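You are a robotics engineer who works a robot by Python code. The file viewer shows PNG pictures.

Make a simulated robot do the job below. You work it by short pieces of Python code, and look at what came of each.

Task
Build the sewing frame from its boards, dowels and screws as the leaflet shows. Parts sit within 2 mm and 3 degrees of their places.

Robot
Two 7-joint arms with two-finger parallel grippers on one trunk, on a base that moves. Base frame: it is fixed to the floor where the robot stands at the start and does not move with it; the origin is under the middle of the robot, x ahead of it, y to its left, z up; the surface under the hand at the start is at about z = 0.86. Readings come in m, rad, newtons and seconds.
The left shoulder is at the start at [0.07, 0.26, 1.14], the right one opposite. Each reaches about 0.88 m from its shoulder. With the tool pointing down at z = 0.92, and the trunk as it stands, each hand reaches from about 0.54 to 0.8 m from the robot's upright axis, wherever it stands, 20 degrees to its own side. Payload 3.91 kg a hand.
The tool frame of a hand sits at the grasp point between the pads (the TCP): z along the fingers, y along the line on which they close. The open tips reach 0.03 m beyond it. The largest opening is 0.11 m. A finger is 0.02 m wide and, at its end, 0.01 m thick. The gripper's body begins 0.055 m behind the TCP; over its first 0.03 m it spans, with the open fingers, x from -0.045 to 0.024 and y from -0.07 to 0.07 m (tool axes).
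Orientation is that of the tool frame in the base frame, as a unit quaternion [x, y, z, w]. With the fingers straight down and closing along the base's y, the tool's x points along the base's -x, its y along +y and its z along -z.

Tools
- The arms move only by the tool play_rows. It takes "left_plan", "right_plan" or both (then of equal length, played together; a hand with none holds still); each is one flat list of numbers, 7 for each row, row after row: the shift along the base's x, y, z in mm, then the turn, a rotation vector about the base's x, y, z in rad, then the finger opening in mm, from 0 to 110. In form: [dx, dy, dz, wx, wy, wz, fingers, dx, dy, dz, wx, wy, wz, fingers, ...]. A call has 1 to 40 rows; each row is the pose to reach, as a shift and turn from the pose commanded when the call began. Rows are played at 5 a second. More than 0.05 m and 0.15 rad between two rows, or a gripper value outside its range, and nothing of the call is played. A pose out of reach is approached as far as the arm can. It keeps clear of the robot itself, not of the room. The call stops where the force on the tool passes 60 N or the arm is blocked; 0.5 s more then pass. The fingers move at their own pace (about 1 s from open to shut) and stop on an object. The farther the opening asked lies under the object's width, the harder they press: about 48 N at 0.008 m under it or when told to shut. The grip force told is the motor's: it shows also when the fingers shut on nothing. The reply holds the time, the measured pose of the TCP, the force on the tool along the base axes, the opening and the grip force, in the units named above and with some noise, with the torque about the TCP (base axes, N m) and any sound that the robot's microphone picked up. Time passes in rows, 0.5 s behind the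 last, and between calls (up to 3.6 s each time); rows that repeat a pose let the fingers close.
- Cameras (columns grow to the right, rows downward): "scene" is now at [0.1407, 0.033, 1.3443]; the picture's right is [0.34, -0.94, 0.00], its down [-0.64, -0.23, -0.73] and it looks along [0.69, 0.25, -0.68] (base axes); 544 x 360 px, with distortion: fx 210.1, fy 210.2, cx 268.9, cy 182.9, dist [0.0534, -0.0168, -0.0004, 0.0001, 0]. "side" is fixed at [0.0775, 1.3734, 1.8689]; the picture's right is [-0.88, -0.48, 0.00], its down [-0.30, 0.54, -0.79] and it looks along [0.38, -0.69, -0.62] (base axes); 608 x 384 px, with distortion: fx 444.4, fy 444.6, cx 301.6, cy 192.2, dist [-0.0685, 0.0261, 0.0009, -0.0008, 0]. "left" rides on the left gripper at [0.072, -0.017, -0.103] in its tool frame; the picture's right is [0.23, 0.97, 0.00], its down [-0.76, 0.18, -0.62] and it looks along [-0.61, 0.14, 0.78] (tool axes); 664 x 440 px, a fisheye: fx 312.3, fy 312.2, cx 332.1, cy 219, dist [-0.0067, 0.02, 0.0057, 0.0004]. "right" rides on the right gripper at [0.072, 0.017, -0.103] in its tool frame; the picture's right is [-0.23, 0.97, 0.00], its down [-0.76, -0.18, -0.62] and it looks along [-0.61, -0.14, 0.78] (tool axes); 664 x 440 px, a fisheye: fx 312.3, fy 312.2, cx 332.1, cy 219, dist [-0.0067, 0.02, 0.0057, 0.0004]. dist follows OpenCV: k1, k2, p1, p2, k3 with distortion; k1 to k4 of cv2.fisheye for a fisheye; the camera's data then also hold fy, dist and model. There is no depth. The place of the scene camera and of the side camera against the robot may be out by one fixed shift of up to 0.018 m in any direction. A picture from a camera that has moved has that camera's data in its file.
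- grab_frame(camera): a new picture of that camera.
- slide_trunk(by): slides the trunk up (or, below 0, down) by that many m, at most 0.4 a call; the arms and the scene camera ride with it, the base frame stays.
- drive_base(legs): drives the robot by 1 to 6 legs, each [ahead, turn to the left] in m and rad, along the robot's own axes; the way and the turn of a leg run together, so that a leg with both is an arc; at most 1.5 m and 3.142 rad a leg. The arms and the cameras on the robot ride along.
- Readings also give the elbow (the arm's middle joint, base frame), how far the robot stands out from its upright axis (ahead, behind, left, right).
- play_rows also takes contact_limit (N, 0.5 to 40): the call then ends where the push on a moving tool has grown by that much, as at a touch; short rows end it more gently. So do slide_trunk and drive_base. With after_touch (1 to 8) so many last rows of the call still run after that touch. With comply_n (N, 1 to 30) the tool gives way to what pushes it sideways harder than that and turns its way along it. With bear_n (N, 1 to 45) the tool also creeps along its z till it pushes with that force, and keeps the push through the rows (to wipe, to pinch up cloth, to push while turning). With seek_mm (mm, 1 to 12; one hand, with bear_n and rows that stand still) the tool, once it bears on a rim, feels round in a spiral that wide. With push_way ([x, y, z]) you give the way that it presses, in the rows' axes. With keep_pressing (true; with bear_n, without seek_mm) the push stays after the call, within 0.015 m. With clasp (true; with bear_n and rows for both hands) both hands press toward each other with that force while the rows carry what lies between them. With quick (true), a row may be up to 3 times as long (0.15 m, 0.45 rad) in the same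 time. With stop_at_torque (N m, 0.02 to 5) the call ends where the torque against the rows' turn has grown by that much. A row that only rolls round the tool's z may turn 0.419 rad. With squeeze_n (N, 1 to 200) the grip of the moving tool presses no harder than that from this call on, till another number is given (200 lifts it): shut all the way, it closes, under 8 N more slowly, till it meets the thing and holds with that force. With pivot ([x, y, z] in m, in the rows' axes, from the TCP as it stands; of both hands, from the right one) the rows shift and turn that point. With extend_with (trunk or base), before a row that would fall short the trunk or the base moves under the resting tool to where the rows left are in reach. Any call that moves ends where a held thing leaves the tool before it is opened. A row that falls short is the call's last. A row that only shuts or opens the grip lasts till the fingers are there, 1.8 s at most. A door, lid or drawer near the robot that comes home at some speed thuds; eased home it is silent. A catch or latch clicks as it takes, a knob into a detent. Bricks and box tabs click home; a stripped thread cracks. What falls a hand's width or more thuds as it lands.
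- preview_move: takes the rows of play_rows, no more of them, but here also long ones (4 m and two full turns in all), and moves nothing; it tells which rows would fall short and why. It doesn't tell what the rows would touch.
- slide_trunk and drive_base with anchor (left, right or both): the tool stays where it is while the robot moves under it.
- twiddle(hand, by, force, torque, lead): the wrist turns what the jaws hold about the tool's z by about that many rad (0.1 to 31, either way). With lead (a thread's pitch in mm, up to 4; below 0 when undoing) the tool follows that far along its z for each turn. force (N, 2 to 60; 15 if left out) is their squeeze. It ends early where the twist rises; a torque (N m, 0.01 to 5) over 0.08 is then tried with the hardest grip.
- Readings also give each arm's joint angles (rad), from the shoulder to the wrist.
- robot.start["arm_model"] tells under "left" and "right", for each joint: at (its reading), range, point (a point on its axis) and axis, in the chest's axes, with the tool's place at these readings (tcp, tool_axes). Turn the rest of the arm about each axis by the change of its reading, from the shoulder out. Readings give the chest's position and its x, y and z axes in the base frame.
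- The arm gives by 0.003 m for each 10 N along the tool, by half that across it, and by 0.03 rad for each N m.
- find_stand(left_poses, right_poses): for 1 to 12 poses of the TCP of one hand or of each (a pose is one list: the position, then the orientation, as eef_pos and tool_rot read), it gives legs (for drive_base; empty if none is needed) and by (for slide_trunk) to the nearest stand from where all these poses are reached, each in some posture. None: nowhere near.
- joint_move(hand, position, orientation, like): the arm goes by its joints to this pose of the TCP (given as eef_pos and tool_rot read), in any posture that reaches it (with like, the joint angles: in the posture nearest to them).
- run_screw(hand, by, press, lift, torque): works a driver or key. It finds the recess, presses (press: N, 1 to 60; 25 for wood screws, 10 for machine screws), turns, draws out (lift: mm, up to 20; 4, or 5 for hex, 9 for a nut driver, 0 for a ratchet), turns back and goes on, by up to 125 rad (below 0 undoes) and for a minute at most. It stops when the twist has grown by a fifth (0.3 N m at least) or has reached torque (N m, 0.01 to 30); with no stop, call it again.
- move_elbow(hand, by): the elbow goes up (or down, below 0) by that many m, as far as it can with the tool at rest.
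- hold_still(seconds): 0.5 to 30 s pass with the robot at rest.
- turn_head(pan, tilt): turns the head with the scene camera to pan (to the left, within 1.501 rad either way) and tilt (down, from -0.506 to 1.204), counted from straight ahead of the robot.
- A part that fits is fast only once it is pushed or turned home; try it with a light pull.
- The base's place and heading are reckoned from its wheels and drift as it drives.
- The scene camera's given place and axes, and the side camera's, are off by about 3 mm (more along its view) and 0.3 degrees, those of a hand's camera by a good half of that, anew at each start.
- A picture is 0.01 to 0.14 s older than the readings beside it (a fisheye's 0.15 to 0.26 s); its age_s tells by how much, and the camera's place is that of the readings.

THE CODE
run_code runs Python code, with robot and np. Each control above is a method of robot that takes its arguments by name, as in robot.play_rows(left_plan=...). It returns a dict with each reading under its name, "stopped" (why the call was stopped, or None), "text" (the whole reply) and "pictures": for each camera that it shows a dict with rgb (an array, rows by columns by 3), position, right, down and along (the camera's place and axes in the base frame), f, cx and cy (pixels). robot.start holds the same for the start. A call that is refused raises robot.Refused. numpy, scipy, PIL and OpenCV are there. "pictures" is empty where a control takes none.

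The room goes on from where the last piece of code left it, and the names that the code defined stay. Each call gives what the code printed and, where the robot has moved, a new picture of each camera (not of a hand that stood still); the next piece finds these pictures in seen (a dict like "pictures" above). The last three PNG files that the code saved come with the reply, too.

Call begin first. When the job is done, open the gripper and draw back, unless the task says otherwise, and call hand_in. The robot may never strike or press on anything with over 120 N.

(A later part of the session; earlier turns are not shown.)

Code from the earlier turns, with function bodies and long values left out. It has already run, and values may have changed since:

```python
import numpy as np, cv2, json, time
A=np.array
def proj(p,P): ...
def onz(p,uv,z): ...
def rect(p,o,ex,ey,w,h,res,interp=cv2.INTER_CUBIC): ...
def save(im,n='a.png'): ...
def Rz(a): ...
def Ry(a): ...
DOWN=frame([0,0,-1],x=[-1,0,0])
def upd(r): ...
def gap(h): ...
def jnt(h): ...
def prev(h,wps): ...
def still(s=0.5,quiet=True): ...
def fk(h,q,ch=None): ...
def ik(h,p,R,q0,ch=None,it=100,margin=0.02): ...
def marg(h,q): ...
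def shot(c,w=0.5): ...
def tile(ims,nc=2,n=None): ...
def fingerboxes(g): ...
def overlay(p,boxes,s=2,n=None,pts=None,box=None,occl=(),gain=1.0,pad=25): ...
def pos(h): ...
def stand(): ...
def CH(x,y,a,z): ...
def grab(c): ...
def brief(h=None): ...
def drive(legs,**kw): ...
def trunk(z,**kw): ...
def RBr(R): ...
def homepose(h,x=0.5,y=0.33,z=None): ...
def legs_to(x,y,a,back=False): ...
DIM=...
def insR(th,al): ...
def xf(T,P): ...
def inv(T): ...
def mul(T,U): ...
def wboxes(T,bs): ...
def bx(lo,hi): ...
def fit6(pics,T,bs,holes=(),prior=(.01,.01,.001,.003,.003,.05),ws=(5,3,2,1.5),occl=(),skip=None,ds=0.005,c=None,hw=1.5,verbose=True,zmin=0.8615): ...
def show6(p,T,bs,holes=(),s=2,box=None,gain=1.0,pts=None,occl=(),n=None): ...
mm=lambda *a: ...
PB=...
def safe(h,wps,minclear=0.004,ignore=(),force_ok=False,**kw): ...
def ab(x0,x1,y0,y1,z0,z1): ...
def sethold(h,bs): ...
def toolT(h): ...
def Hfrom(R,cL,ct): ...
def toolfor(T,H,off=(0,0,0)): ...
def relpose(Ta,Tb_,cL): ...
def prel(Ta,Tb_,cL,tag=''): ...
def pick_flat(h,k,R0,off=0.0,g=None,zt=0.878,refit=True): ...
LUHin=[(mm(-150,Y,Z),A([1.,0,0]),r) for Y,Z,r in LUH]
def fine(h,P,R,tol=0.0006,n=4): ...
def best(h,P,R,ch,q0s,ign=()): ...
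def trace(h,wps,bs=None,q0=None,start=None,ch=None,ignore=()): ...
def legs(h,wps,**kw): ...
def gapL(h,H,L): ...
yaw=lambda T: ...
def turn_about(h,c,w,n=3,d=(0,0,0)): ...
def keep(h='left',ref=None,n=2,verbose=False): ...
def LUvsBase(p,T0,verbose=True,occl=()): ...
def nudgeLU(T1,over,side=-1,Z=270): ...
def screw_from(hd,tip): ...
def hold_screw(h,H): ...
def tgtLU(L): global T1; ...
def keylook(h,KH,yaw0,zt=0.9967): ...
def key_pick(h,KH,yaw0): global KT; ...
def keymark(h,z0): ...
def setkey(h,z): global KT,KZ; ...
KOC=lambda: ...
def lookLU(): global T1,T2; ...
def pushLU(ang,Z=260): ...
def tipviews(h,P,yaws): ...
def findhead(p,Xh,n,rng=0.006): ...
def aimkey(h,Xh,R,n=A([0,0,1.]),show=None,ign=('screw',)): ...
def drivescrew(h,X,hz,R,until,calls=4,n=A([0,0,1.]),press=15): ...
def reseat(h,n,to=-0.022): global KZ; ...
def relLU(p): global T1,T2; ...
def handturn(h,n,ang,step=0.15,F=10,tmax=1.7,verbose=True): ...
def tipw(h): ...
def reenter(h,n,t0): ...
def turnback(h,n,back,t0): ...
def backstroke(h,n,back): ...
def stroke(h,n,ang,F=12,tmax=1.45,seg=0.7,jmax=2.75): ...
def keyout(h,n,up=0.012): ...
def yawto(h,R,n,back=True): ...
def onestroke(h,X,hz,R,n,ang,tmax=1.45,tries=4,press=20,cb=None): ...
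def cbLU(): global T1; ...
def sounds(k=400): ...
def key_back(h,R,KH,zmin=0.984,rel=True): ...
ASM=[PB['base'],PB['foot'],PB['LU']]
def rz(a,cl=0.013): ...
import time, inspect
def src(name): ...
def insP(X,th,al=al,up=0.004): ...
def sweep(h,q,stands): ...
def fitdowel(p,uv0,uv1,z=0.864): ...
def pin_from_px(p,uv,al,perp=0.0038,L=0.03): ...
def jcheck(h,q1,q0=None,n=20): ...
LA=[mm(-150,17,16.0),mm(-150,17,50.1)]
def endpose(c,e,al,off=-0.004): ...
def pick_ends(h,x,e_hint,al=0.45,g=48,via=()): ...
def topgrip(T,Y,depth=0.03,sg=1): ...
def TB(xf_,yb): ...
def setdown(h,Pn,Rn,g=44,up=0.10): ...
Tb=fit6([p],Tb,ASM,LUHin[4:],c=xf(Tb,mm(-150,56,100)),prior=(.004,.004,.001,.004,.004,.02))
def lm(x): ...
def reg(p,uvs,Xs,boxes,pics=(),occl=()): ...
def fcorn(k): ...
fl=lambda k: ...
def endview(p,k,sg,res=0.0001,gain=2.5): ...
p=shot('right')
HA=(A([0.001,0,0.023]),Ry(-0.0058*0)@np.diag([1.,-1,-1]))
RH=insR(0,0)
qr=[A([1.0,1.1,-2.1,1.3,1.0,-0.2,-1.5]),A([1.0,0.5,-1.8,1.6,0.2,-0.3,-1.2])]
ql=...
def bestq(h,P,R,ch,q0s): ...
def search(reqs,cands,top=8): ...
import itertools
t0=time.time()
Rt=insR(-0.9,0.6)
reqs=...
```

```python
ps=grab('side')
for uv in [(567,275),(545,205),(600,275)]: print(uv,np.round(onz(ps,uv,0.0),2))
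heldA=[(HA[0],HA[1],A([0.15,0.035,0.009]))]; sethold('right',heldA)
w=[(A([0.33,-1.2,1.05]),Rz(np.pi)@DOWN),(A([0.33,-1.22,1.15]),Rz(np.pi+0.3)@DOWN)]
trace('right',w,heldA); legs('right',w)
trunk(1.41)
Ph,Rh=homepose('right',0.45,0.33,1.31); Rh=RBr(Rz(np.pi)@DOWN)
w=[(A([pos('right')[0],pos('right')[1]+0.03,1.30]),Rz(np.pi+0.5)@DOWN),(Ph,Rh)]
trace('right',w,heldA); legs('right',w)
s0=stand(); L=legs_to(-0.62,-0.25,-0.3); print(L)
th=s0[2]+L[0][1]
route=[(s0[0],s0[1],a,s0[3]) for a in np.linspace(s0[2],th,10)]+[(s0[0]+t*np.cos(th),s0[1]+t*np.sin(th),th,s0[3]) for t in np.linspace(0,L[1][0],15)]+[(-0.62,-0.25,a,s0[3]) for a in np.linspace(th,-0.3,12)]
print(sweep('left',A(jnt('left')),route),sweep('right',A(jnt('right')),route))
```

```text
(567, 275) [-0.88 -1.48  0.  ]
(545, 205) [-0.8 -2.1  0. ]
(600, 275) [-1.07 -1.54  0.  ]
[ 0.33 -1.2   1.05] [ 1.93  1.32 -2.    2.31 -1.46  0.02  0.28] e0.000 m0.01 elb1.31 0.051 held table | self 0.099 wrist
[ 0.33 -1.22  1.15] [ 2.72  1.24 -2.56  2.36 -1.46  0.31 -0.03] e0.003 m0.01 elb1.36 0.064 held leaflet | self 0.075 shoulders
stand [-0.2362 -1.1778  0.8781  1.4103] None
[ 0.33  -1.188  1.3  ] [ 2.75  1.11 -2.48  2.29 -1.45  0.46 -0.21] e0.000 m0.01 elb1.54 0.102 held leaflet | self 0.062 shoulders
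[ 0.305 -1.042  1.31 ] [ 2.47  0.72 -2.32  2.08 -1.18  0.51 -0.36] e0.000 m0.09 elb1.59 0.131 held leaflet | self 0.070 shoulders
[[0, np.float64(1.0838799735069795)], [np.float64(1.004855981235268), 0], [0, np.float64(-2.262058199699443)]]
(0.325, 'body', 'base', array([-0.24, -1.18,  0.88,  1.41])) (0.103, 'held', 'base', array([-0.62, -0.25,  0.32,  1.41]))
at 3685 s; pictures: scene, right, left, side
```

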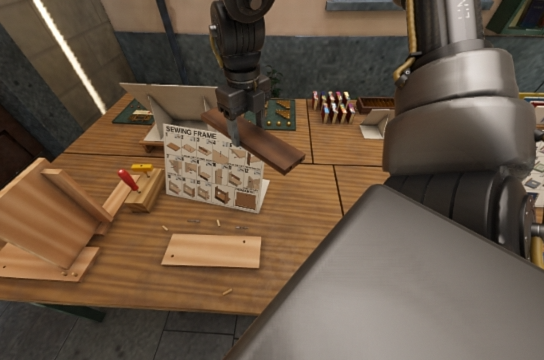

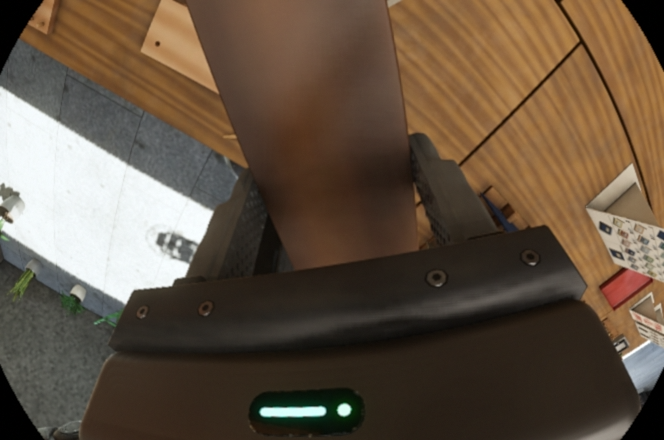

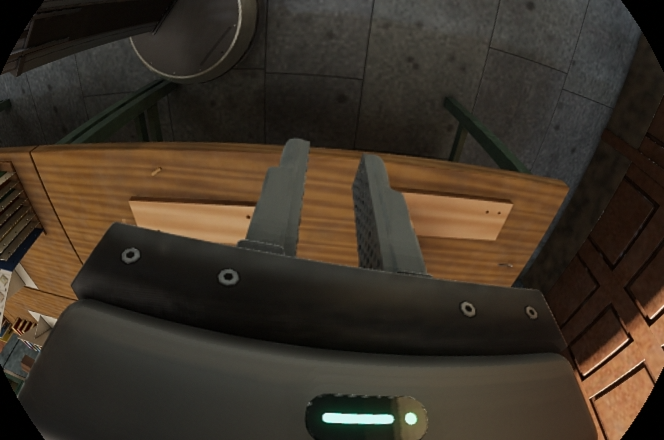

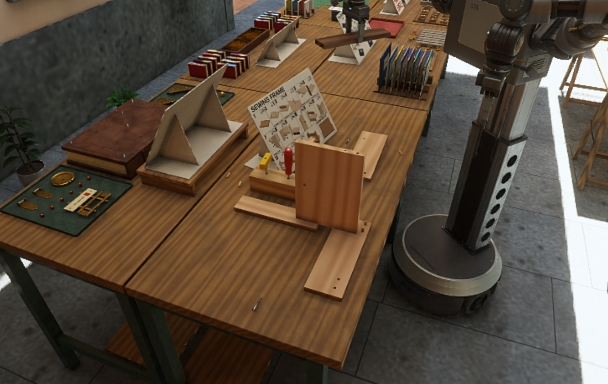

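```python
drive(L); upd(robot.turn_head(pan=0.1,tilt=0.75)); brief('left'); brief('right')
w=[(A([-0.10,-0.22,1.15]),Rz(-1.8)@DOWN),(A([-0.02,-0.26,1.05]),Rz(-1.0-np.pi)@DOWN),(A([-0.03,-0.30,1.02]),insR(-0.8,0.3))]
trace('left',w); print(prev('left',w))
```

```text
stand [-0.6514 -0.2612 -0.331   1.4092] None
left p [-0.122  -0.0977  1.298 ] z [-0.     0.003 -1.   ] x [-0.236  0.972  0.003] gap 0.0236 0.1 F [-0.2  0.2  0.9] T [-0.01  0.03  0.01] j [ 2.35  0.78 -2.15  2.09 -1.31  0.46  1.78]
right p [-0.3318 -0.7189  1.311 ] z [-0.002  0.    -1.   ] x [ 0.945 -0.328 -0.002] gap 0.0697 48.0 F [ 0.3 -0.1 -2. ] T [ 0.   -0.04 -0.02] j [ 2.46  0.72 -2.31  2.07 -1.2   0.51 -0.36]
[-0.1  -0.22  1.15] [ 1.95  0.46 -2.18  1.88 -1.06  0.19  1.47] e0.000 m0.20 elb1.52 0.204 body base | self 9.000 
[-0.02 -0.26  1.05] [ 1.81  0.18 -2.56  1.41 -0.66  0.37 -0.95] e0.000 m0.01 elb1.47 0.094 camera base | self 9.000 
[-0.03 -0.3   1.02] [ 1.26  0.54 -2.47  1.66  0.92 -0.64 -1.78] e0.000 m0.04 elb1.29 0.104 camera base | self 9.000 
every row is in reach
at 3700 s; pictures: scene, right, left, side
```

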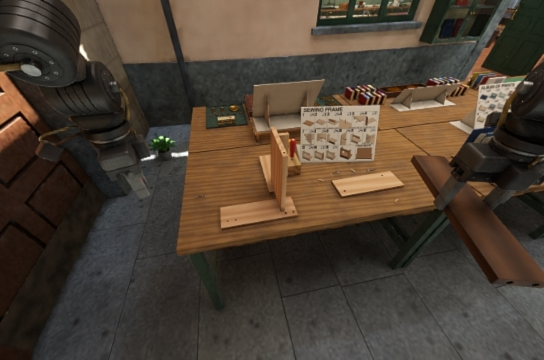

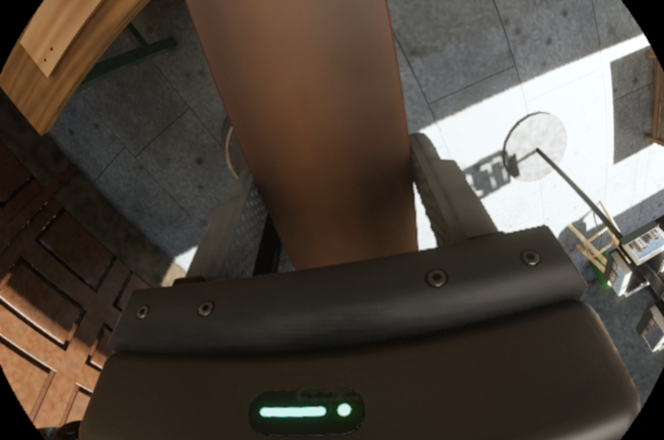

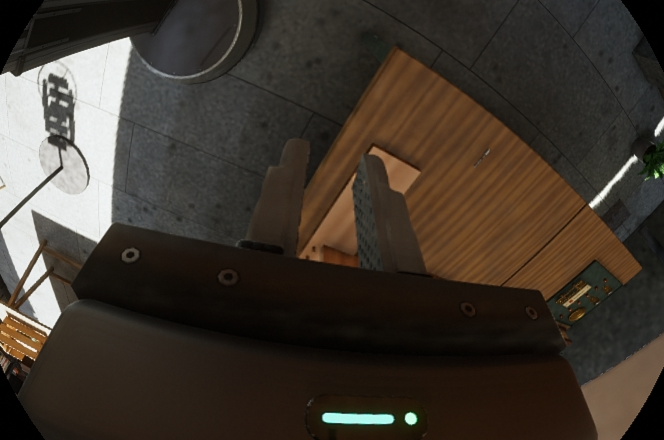

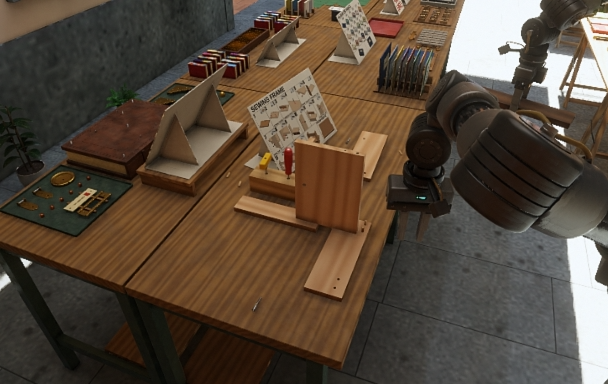

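```python
pr=grab('right'); pl=grab('left'); print('pole',np.round(onz(pr,(537,150),0.02),2),np.round(onz(pl,(62,165),0.02),2))
trunk(1.25)
w=[(A([-0.10,-0.18,1.08]),Rz(-2.4)@DOWN),(A([-0.06,-0.22,1.05]),Rz(-0.9-np.pi)@DOWN),(A([-0.04,-0.27,1.02]),insR(-0.7,0.25))]
trace('left',w); legs('left',w); p=shot('left')
save(show6(p,Tb,ASM,LUHin,s=2,box=(0,0,664,440)),'c.png')
```

```text
pole [-1.41 -1.4   0.02] [-1.4  -1.39  0.02]
stand [-0.6535 -0.2618 -0.3301  1.2503] None
[-0.1  -0.18  1.08] [ 2.16  0.56 -2.18  1.95 -1.14  0.36  0.82] e0.000 m0.18 elb1.42 0.238 body base | self 9.000 
[-0.06 -0.22  1.05] [ 2.13  0.38 -2.36  1.75 -0.94  0.42 -0.85] e0.000 m0.21 elb1.42 0.150 camera base | self 9.000 
[-0.04 -0.27  1.02] [ 1.37  0.83 -2.13  2.14  0.73 -0.85 -2.01] e0.000 m0.23 elb1.18 0.148 body table | self 9.000
at 3712 s; pictures: scene, right, left, side, c.png
```

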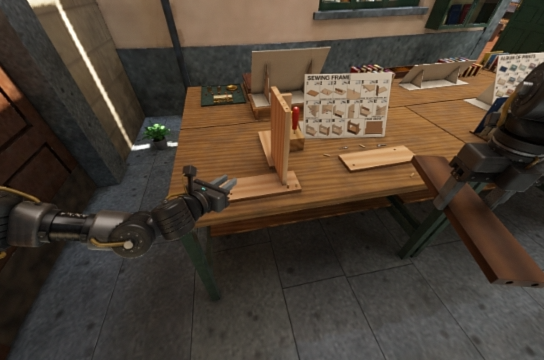

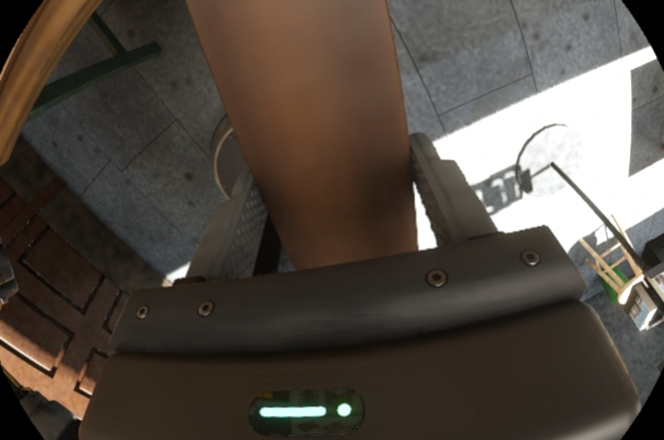

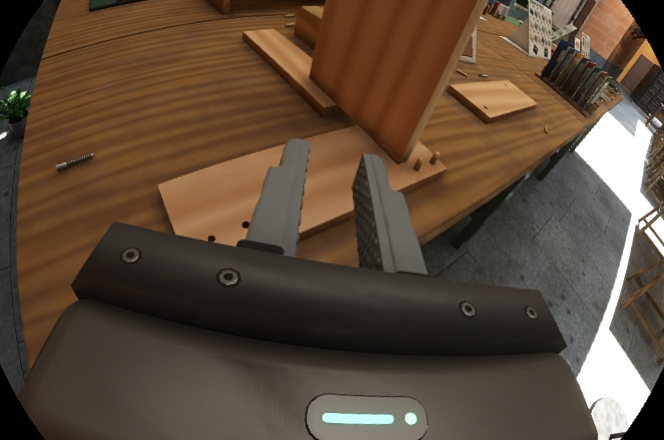

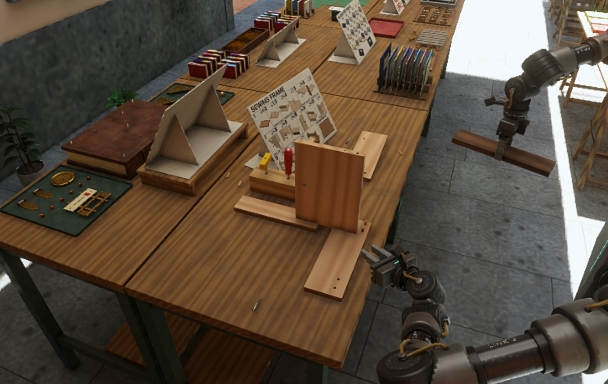

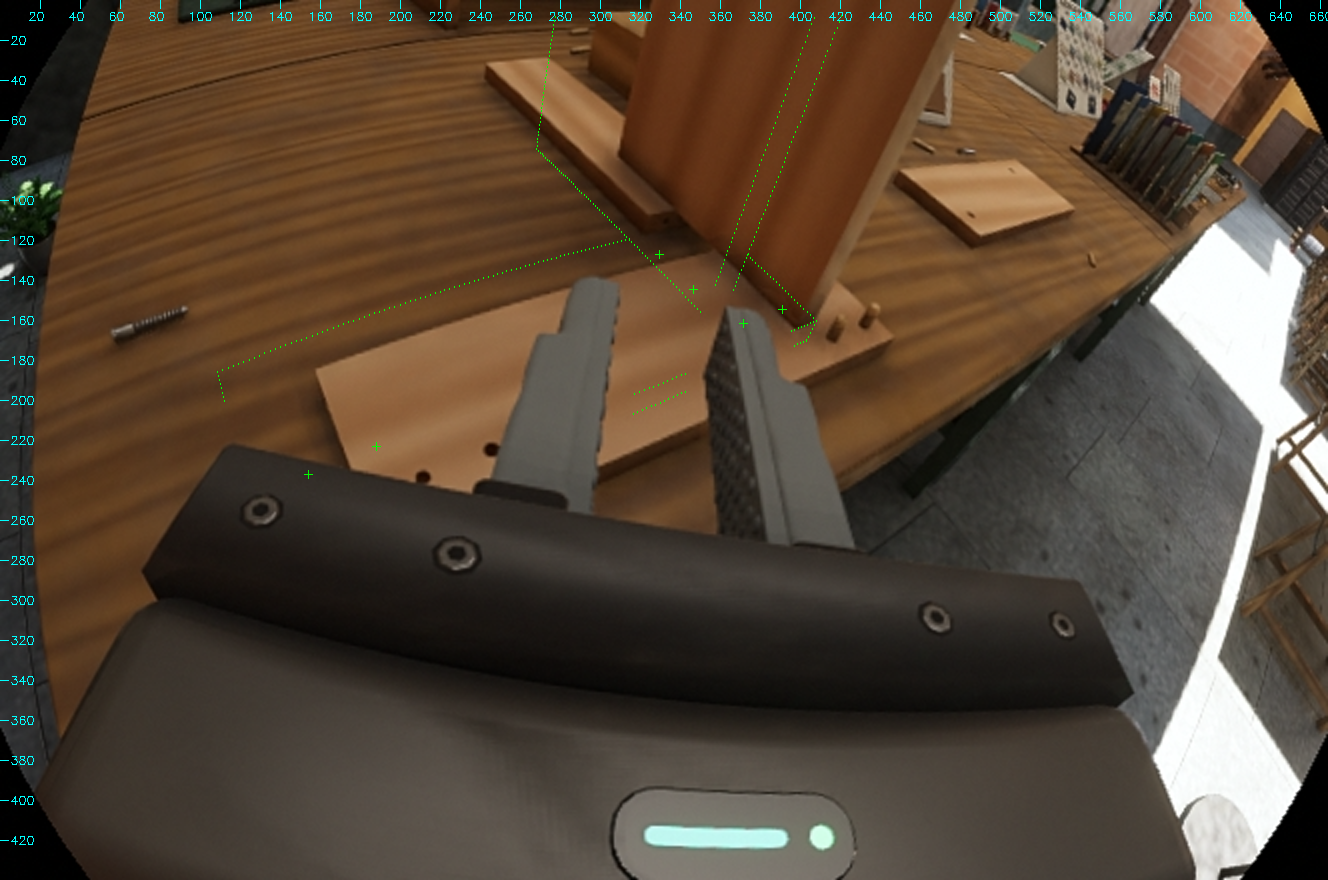

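```python
reg(p,[(158.5,184.5),(446,169),(211.5,238),(310,77)],[xf(Tb,mm(*L_)) for L_ in [(-150,112,330),(-150,0,0),(-150,28.3,301.5),(-150,242,70)]],wboxes(Tb,ASM))
save(show6(p,Tb,ASM,LUHin,s=2,box=(100,0,564,300)),'c.png'); brief('left'); brief('right')
w=[(A([-0.20,-0.55,1.12]),Rz(np.pi)@DOWN),(A([-0.12,-0.50,1.10]),insR(0,0.8)),(A([-0.04,-0.4655,1.08]),RH),(A([0.045,-0.4655,1.06]),RH)]
trace('right',w,heldA); print(prev('right',w))
```

```text
coarse [-29.  -50.6   0. ] -2.08
n [211] med 0.14 in 0.96
[-0.0025 -0.0001  0.0063]
stand [-0.6264 -0.2346 -0.3001  1.2503]
left p [-0.0133 -0.2253  1.0206] z [ 0.763 -0.598 -0.247] x [ 0.194 -0.153  0.969] gap 0.0236 0.1 F [ 0.1  0.3 -0.4] T [-0.02  0.03 -0.01] j [ 1.24  0.86 -1.94  2.14  0.64 -0.86 -2.06]
right p [-0.2923 -0.6829  1.1517] z [-0.002  0.    -1.   ] x [ 0.954 -0.3   -0.002] gap 0.0697 47.9 F [ 0.   0.2 -2.5] T [-0.01  0.01  0.  ] j [ 2.46  0.72 -2.31  2.07 -1.2   0.51 -0.36]
[-0.2  -0.55  1.12] [ 2.25  0.35 -2.17  1.9  -1.05  0.49 -0.39] e0.000 m0.28 elb1.47 0.148 held base | self 0.099 wrist
[-0.12 -0.5   1.1 ] [ 2.13  0.32 -2.15  2.14 -0.87 -0.52 -0.14] e0.000 m0.37 elb1.43 0.074 held base | self 0.099 wrist
[-0.04  -0.466  1.08 ] [ 1.91 -0.15 -2.56  1.9  -1.02 -1.52  0.52] e0.005 m0.01 elb1.35 0.071 held table | self 0.099 wrist
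[ 0.045 -0.466  1.06 ] [ 1.64  0.13 -2.48  1.54  0.71 -1.12 -1.37] e0.024 m0.01 elb1.25 0.006 held base | self 0.099 wrist
right hand would fall short: row 3 (row 3: joint 3 at its end (1 is at the shoulder); short by 0.02 m and 0.192 rad; another posture of the arm reaches the last pose; with extend_with the robot looks for a place from which the rows are in reach)
at 3712 s; pictures: scene, side, c.png
```

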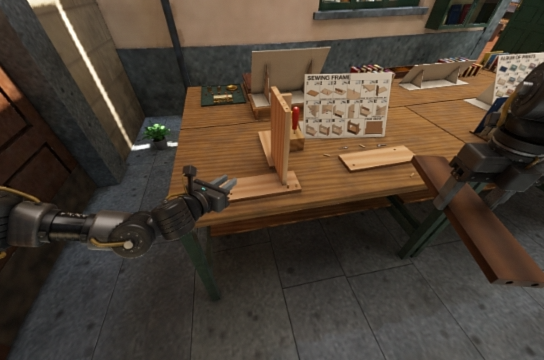

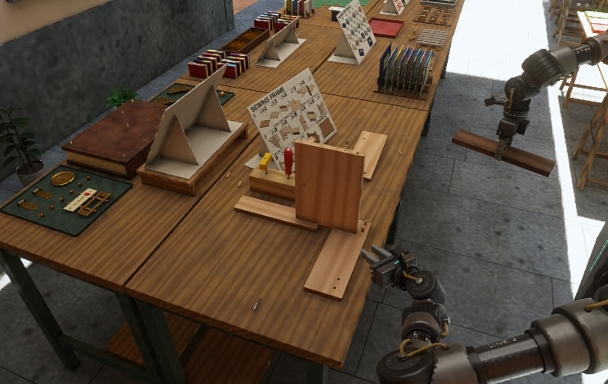

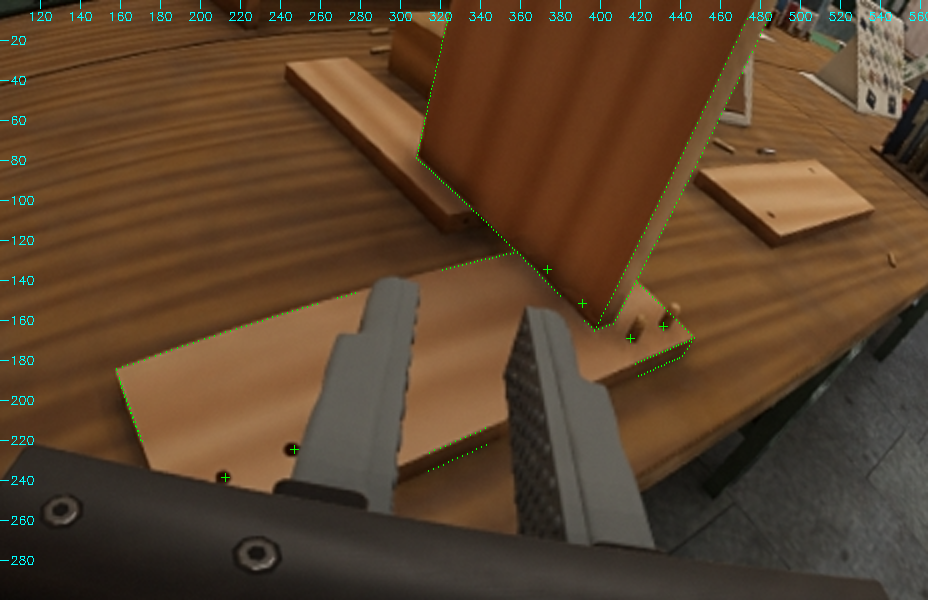

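```python
upd(robot.turn_head(pan=-0.85,tilt=0.75)); ps=shot('scene')
T_=mul(toolT('right'),HA); E=xf(T_,[-0.15,0,0]); u=T_[1][:,1]; n=-T_[1][:,0]; print(u)
im=rect(ps,E+u*0.06+A([0,0,0.03]),-u,[0,0,-1],0.12,0.06,0.00012); save(np.clip(im*2.0,0,255).astype(np.uint8),'c.png')
upd(robot.turn_head(pan=0.1,tilt=0.75))
w=[(A([-0.20,-0.58,1.10]),Rz(np.pi+0.7)@DOWN),(A([-0.16,-0.55,1.08]),insR(0.9,0.8)),(A([-0.12,-0.50,1.06]),insR(0.8,0.0)),(A([-0.06,-0.47,1.06]),insR(0.3,0)),(A([-0.01,-0.4655,1.06]),RH),(A([0.045,-0.4655,1.06]),RH)]
trace('right',w,heldA); print(prev('right',w))
```

```text
[ 0.3001  0.9539 -0.0002]
[-0.2  -0.58  1.1 ] [ 2.24  0.38 -2.26  1.89 -1.    0.46 -1.14] e0.000 m0.27 elb1.46 0.157 held base | self 0.099 wrist
[-0.16 -0.55  1.08] [ 1.98  0.8  -2.14  2.01 -0.43  0.13 -1.5 ] e0.000 m0.33 elb1.35 0.133 held base | self 0.099 wrist
[-0.12 -0.5   1.06] [ 1.35  0.82 -1.98  1.91  0.48  0.06 -1.9 ] e0.000 m0.44 elb1.18 0.089 held table | self 0.099 wrist
[-0.06 -0.47  1.06] [ 1.2   0.58 -1.86  1.94  0.73 -0.63 -2.15] e0.000 m0.56 elb1.12 0.054 held table | self 0.099 wrist
[-0.01  -0.466  1.06 ] [ 1.13  0.36 -1.78  1.75  0.97 -0.89 -2.37] e0.000 m0.50 elb1.09 0.043 held LU | self 0.099 wrist
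[ 0.045 -0.466  1.06 ] [ 1.17  0.31 -1.71  1.54  0.72 -0.82 -2.14] e0.000 m0.59 elb1.09 0.005 held base | self 0.099 wrist
every row is in reach
at 3716 s; pictures: scene, side, c.png
```

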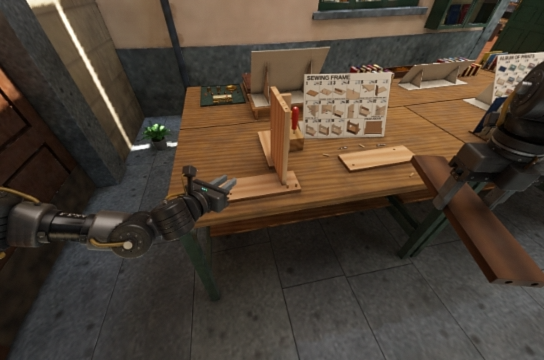

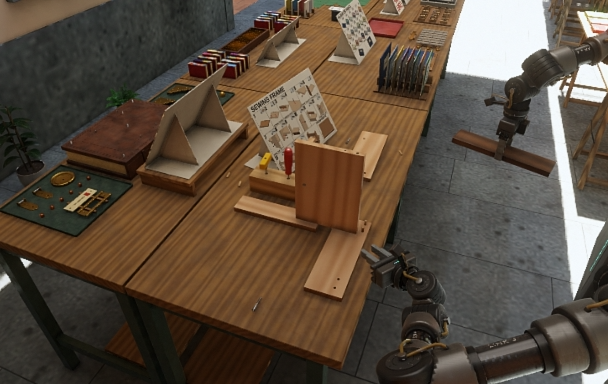

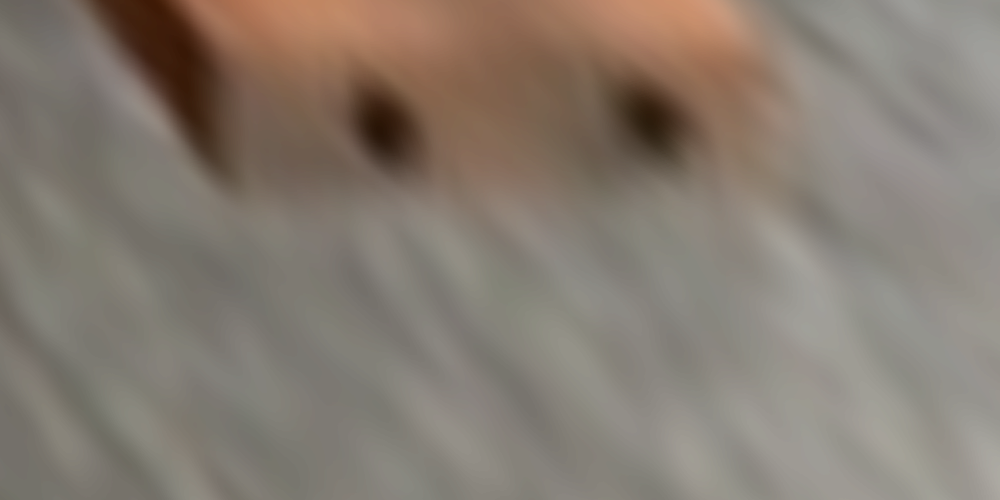

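```python
legs('right',w[:5],rstep=0.08); brief('right')
for k in ['align_part','gapL','fb','fine','flatten','prel','relpose','press_tip','turn_about','fingerboxes','vis','relax']: src(k)
```

```text
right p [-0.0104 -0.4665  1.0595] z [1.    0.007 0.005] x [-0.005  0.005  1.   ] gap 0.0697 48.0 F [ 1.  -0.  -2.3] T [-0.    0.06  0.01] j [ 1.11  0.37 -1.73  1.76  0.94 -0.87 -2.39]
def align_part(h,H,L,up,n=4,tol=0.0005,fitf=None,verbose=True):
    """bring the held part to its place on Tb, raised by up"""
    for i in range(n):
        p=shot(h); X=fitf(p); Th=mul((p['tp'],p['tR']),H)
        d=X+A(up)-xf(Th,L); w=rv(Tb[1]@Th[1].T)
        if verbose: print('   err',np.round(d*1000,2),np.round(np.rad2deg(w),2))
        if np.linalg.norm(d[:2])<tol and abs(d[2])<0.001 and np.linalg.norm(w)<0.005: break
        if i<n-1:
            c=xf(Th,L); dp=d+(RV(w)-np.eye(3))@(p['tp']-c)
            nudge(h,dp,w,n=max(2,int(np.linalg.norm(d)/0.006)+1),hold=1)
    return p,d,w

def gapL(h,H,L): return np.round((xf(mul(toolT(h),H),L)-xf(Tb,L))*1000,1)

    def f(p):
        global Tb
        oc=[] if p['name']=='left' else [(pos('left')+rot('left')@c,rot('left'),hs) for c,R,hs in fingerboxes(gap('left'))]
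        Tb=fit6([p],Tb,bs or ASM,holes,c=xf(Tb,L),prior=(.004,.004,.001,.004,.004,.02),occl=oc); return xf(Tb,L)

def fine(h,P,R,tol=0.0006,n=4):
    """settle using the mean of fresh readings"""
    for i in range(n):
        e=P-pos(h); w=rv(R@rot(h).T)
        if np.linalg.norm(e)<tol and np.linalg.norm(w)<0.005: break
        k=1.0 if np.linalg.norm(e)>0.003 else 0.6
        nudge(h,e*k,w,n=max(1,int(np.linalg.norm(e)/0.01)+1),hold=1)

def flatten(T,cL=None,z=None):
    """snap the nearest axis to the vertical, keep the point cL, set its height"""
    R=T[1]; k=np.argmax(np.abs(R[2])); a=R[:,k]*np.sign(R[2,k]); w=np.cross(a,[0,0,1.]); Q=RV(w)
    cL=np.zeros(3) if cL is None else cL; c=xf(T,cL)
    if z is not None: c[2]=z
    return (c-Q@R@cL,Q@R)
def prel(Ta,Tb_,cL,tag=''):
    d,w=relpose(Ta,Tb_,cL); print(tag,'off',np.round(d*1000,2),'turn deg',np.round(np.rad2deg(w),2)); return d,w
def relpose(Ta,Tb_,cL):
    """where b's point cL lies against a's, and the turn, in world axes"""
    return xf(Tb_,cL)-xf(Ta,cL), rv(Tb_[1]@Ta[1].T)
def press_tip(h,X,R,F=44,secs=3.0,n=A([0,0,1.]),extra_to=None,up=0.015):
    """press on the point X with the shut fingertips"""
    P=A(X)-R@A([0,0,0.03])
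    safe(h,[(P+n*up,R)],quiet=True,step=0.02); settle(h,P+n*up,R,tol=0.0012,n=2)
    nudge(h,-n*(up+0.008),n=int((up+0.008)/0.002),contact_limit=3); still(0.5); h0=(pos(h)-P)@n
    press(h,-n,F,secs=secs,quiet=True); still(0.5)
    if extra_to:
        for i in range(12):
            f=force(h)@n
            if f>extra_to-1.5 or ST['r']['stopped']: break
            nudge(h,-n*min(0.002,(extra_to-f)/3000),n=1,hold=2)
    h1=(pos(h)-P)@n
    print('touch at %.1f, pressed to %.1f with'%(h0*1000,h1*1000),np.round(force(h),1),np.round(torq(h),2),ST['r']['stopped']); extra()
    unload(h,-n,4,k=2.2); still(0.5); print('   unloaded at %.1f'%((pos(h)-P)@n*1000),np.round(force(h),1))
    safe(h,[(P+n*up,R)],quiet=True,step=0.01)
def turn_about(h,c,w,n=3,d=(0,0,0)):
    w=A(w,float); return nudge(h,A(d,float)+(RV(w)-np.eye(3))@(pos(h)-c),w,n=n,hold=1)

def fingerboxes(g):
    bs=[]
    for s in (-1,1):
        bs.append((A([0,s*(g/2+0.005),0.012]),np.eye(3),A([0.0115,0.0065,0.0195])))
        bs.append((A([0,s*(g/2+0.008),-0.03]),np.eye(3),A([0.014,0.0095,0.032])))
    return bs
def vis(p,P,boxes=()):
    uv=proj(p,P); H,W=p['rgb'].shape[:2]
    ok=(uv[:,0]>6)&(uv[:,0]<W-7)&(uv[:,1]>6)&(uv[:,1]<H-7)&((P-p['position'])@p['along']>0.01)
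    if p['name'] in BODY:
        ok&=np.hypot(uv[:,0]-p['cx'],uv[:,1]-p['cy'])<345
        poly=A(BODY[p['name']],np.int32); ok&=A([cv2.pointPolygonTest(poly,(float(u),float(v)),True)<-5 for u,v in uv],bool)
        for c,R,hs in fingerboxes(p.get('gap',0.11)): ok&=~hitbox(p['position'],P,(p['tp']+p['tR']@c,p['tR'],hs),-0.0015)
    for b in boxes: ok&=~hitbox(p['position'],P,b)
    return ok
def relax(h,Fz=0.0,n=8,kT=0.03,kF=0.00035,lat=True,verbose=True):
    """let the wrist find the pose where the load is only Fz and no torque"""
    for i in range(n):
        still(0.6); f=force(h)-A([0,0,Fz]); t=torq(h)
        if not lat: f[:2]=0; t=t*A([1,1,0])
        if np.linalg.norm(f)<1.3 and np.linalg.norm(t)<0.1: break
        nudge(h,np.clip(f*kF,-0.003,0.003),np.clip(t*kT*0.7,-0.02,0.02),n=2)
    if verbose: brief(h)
at 3728 s; pictures: scene, right, side
```

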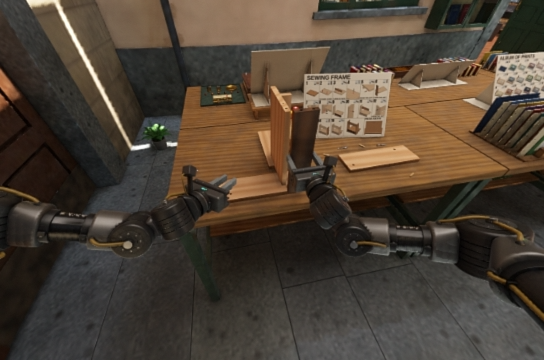

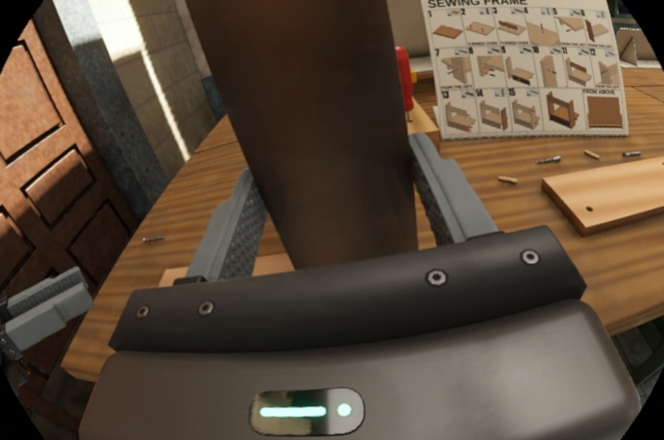

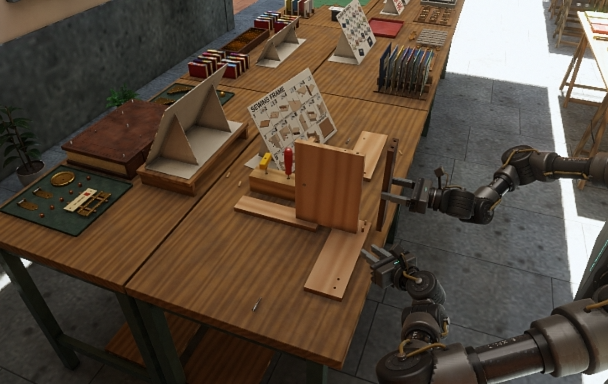

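```python
def campose(h,C,th,pitch):
    R=insR(th,pitch); return A(C)-R@A([0.072,-0.017 if h=='left' else 0.017,-0.103]),R
Rpt=A([[1.,0,0],[0,0,-1],[0,1,0]])
HP=Hfrom(Rpt,mm(0,17,35),A([0.001,0,0.023])); print(HP)
Pv,Rv=campose('left',[-0.06,-0.31,1.0],-0.85,0.2); print(Pv)
safe('left',[(Pv,Rv)],g=60)
Pi,Ri=toolfor(Tb,HP,[0,0,0.030]); print(Pi)
safe('right',[(Pi+A([-0.008,0,0]),Ri)],step=0.008,contact_limit=4)
p=shot('left'); Th=mul(toolT('right'),HP)
def rhand(h='right'): 
    T=toolT(h); return wboxes(T,fingerboxes(gap(h))+[ab(-0.047,0.026,-0.072,0.072,-0.14,-0.053)])
save(overlay(p,wboxes(Tb,ASM)+wboxes(Th,[PB['dark']]),3,box=(150,0,520,260),occl=rhand(),gain=1.4),'c.png')
```

```text
(array([0.001, 0.035, 0.006]), array([[ 1.,  0.,  0.],
       [ 0.,  0., -1.],
       [ 0.,  1.,  0.]]))
[-0.0156 -0.3863  0.909 ]
left p [-0.016  -0.3869  0.9068] z [ 0.647 -0.738 -0.191] x [ 0.13  -0.14   0.982] gap 0.0596 0.0 F [-0.2 -0.1 -0.3] T [ 0.01 -0.01  0.01] j [ 1.07  0.42 -1.95  1.6   0.68 -0.6  -2.01]
[ 0.0446 -0.4655  1.0573]
right p [ 0.0378 -0.4664  1.0565] z [ 1.    -0.009 -0.   ] x [0.    0.003 1.   ] gap 0.0697 47.9 F [ 0.5  0.1 -1. ] T [-0.    0.05  0.02] j [ 1.13  0.32 -1.67  1.57  0.75 -0.82 -2.22]
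at 3732 s; pictures: scene, right, left, side, c.png
```

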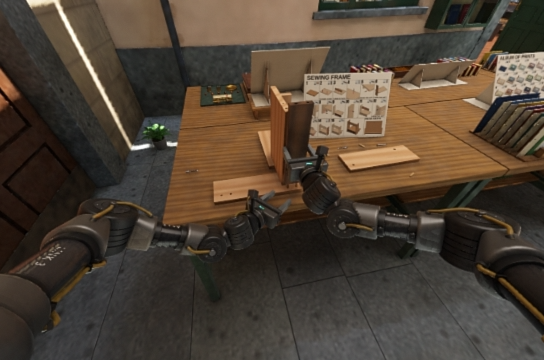

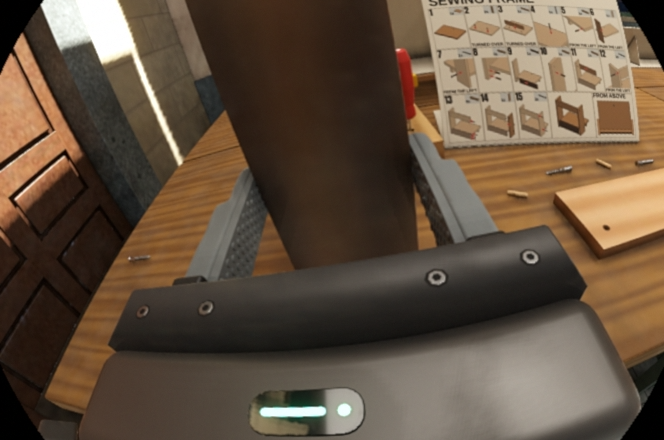

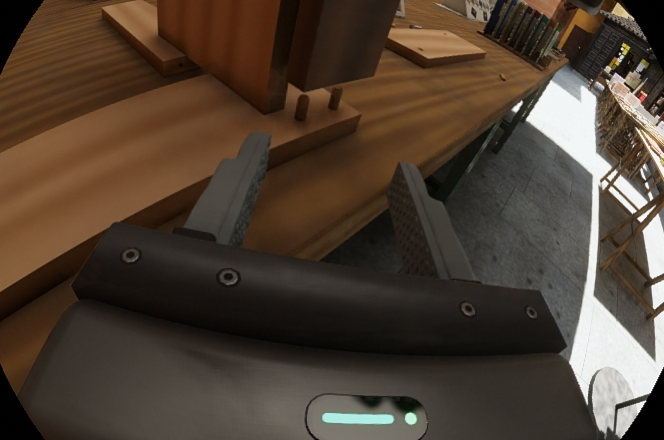

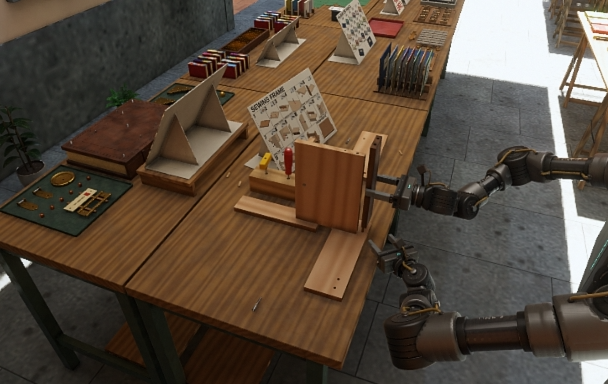

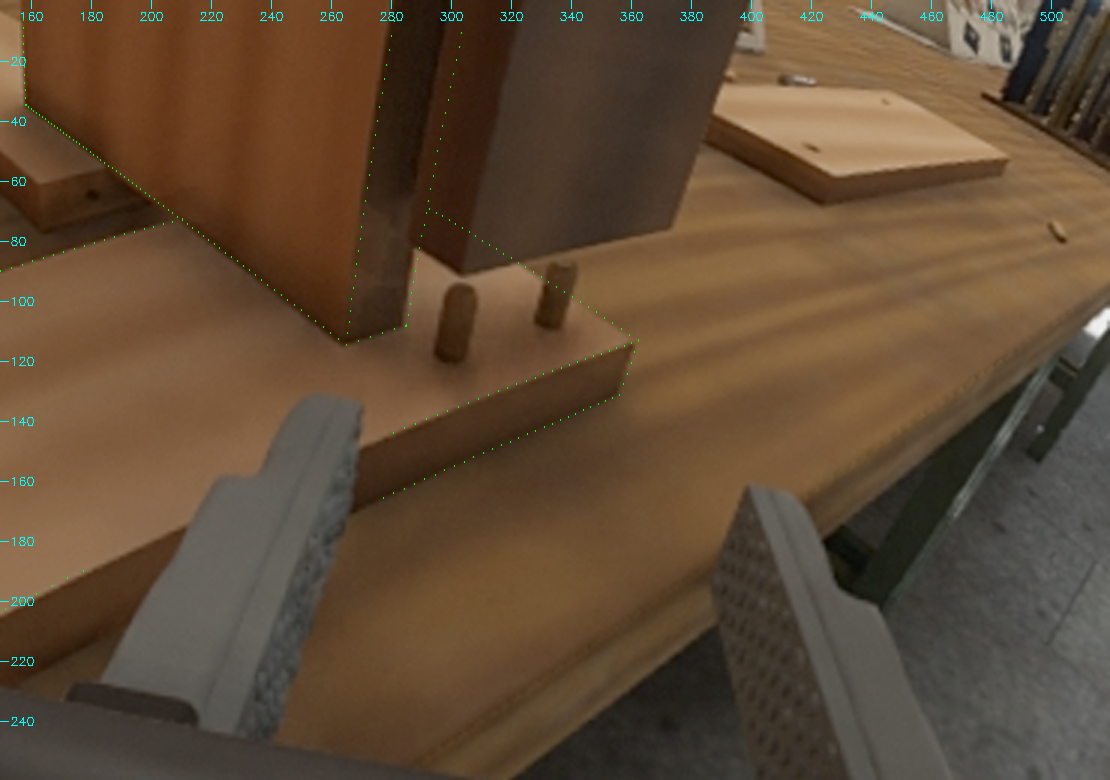

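```python
print(PB['dark'])
PB['dark']=(mm(0,17,35),np.eye(3),mm(150,9,35))
def relfit(p,k,H,L,h='right',bs=None,verbose=False,extra_occl=()):
    global Tb
    bs=bs or ASM; Th=mul(toolT(h),H); oc=rhand(h)+list(extra_occl)
    Tb=fit6([p],Tb,bs,c=xf(Tb,L),prior=(.003,.003,.001,.004,.004,.02),occl=oc+wboxes(Th,[PB[k]]),ws=(4,2.5,2,1.5),verbose=verbose)
    Ta=fit6([p],Th,[PB[k]],c=xf(Th,L),prior=(.003,.003,.001,.01,.01,.02),occl=oc+wboxes(Tb,bs),ws=(5,3,2,1.5),ds=0.003,verbose=verbose)
    d,w=relpose(Tb,Ta,L); print('  part vs place',np.round(d*1000,2),np.round(np.rad2deg(w),2),'| vs hand',np.round((xf(Ta,L)-xf(Th,L))*1000,1))
    return Ta,d,w
LAp=mm(-150,17,33)
Ta,d,w_=relfit(p,'dark',HP,LAp,verbose=True)
save(overlay(p,wboxes(Tb,ASM)+wboxes(Ta,[PB['dark']]),5,box=(220,0,430,150),occl=rhand(),gain=1.6,pts=[xf(Tb,L_)+A([0,0,0.018]) for L_ in LA]),'c.png')
```

```text
(array([0., 0., 0.]), array([[1., 0., 0.],
       [0., 1., 0.],
       [0., 0., 1.]]), array([0.0001, 0.    , 0.    ]))
fit n [139] med 0.09 in 1.00 d [-0.2  1.2 -0.2] [-0.23 -0.11 -0.03]
fit n [81] med 0.10 in 1.00 d [ 3.2 -3.   1.1] [-0.11 -0.13 -0.24]
  part vs place [-3.58 -5.6  30.36] [-0.05 -0.09 -0.5 ] | vs hand [ 3.2 -3.   1.1]
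at 3732 s; pictures: c.png
```

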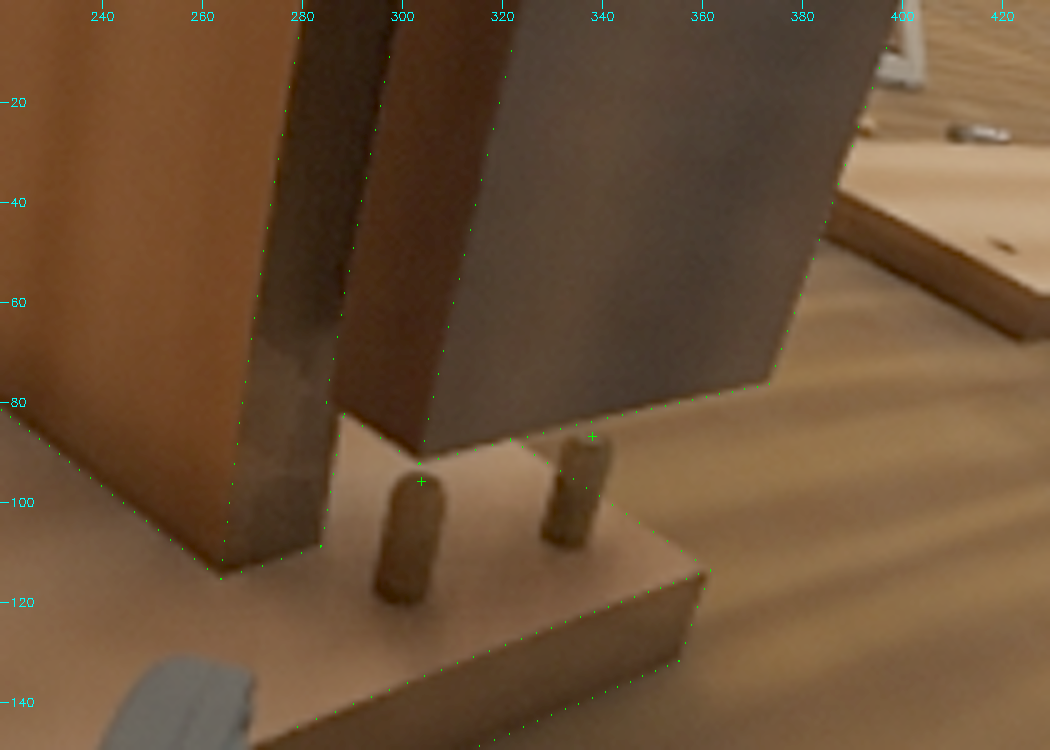

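```python
def fixcam(p,bs,L,occl,holes=()):
    """move the camera so that the assembly sits at Tb"""
    Ts=fit6([p],Tb,bs,holes,c=xf(Tb,L),prior=(.003,.003,.002,.004,.004,.02),occl=occl,ws=(5,3,2,1.5),verbose=True)
    U=mul(Tb,inv(Ts)); q=dict(p); q['position']=xf(U,p['position']); q['tp']=xf(U,p['tp']); q['tR']=U[1]@p['tR']
    for k in ('right','down','along'): q[k]=U[1]@p[k]
    return q
Pi,Ri=toolfor(Tb,HP,[0,0,0.026])
safe('right',[(Pi+A([-0.001,0,0]),Ri)],step=0.004,contact_limit=4,quiet=True,minclear=0.002); fine('right',Pi+A([-0.001,0,0]),Ri); still(1.0); brief('right')
VA=campose('left',[0.03,-0.26,1.025],-1.45,0.2); VB=campose('left',[-0.14,-0.39,0.965],-0.3,0.1)
trace('left',[(VB[0]+A([-0.02,0.03,0.01]),VB[1]),VB,(A([-0.03,-0.35,0.94]),Rv),VA])
print(prev('left',[(VB[0]+A([-0.02,0.03,0.01]),VB[1]),VB]))
```

```text
right p [ 0.0428 -0.4623  1.0531] z [ 1.    -0.005 -0.003] x [0.003 0.007 1.   ] gap 0.0697 47.7 F [ 0.   0.2 -2.4] T [0.03 0.08 0.02] j [ 1.14  0.3  -1.69  1.54  0.74 -0.82 -2.19]
[-0.074 -0.404  0.893] [ 0.62  0.02 -1.61  1.39  1.44 -0.71 -2.88] e0.000 m0.01 elb0.94 0.037 body table | self 9.000 
[-0.054 -0.434  0.883] [ 0.64 -0.05 -1.58  1.21  1.31 -0.7  -2.73] e0.000 m0.09 elb0.94 0.088 body table | self 9.000 
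[-0.03 -0.35  0.94] [ 0.89  0.57 -1.61  1.82  0.51 -0.6  -2.22] e0.000 m0.25 elb0.95 0.061 body table | self 9.000 
[ 0.024 -0.348  0.934] [ 1.12  0.59 -1.67  1.35  0.1   0.35 -1.96] e0.000 m0.75 elb1.06 0.023 body LU | self 9.000 
every row is in reach
at 3738 s; pictures: scene, right, side
```

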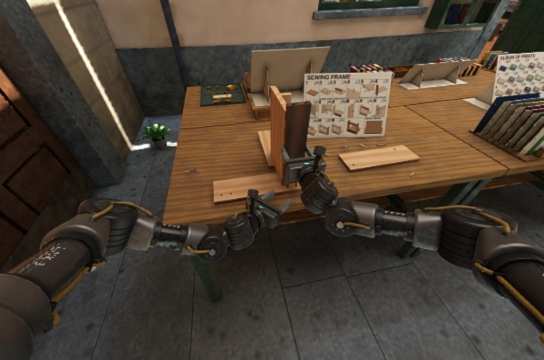

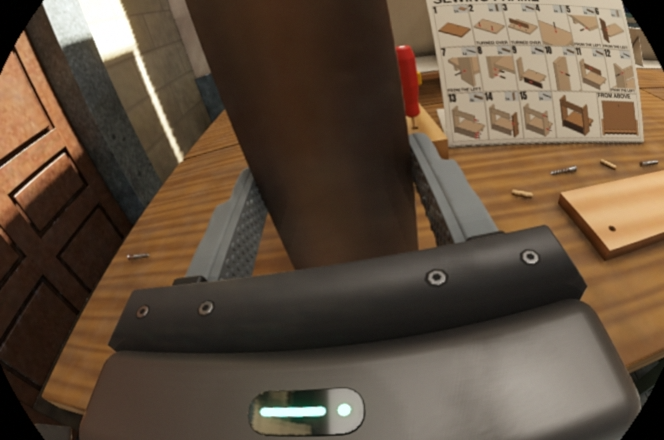

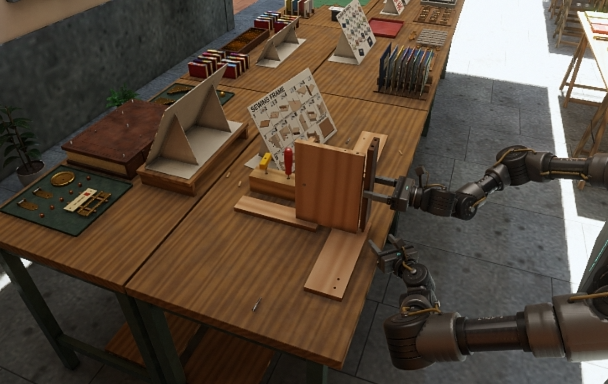

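```python
VB=campose('left',[-0.125,-0.385,0.965],-0.6,0.1)
legs('left',[(VB[0]+A([-0.01,0.03,0.015]),VB[1]),VB]); pB=shot('left')
legs('left',[(A([-0.03,-0.35,0.94]),Rv),VA]); pA=shot('left')
Th=mul(toolT('right'),HP); oc=rhand()+wboxes(Th,[PB['dark']])
qA=fixcam(pA,ASM,LAp,oc); qB=fixcam(pB,ASM,LAp,oc)
Ta=fit6([qA,qB],Th,[PB['dark']],c=xf(Th,LAp),prior=(.003,.003,.002,.01,.01,.02),occl=rhand()+wboxes(Tb,ASM),ws=(5,3,2,1.5),ds=0.003)
prel(Tb,Ta,LAp,'apron vs place'); prel(Th,Ta,LAp,'vs hand')
def zoom(p,X,r=70,s=5,boxes=(),pts=None,gain=1.6,occl=()):
    uv=proj(p,A(X)); x0=int(max(0,uv[0]-r)); y0=int(max(0,uv[1]-r)); return overlay(p,list(boxes),s,box=(x0,y0,x0+2*r,y0+2*r),gain=gain,pts=pts,occl=occl)
bs_=wboxes(Tb,ASM)+wboxes(Ta,[PB['dark']])
save(tile([zoom(q,xf(Ta,LAp),boxes=bs_,occl=rhand()) for q in (qA,qB)],2),'c.png')
```

```text
fit n [129] med 0.10 in 0.99 d [ 0.1 -0.6 -0.8] [ 0.01  0.06 -0.05]
fit n [147] med 0.07 in 0.99 d [-0.4  0.4  0.5] [-0.01 -0.11 -0.07]
fit n [99, 41] med 0.17 in 0.76 d [0.8 0.9 2.1] [-0.08 -0.42  0.19]
apron vs place off [-0.2   1.31 26.17] turn deg [-0.34 -0.2   0.09]
vs hand off [0.83 0.92 2.1 ] turn deg [-0.08 -0.42  0.19]
at 3744 s; pictures: scene, left, side, c.png
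```

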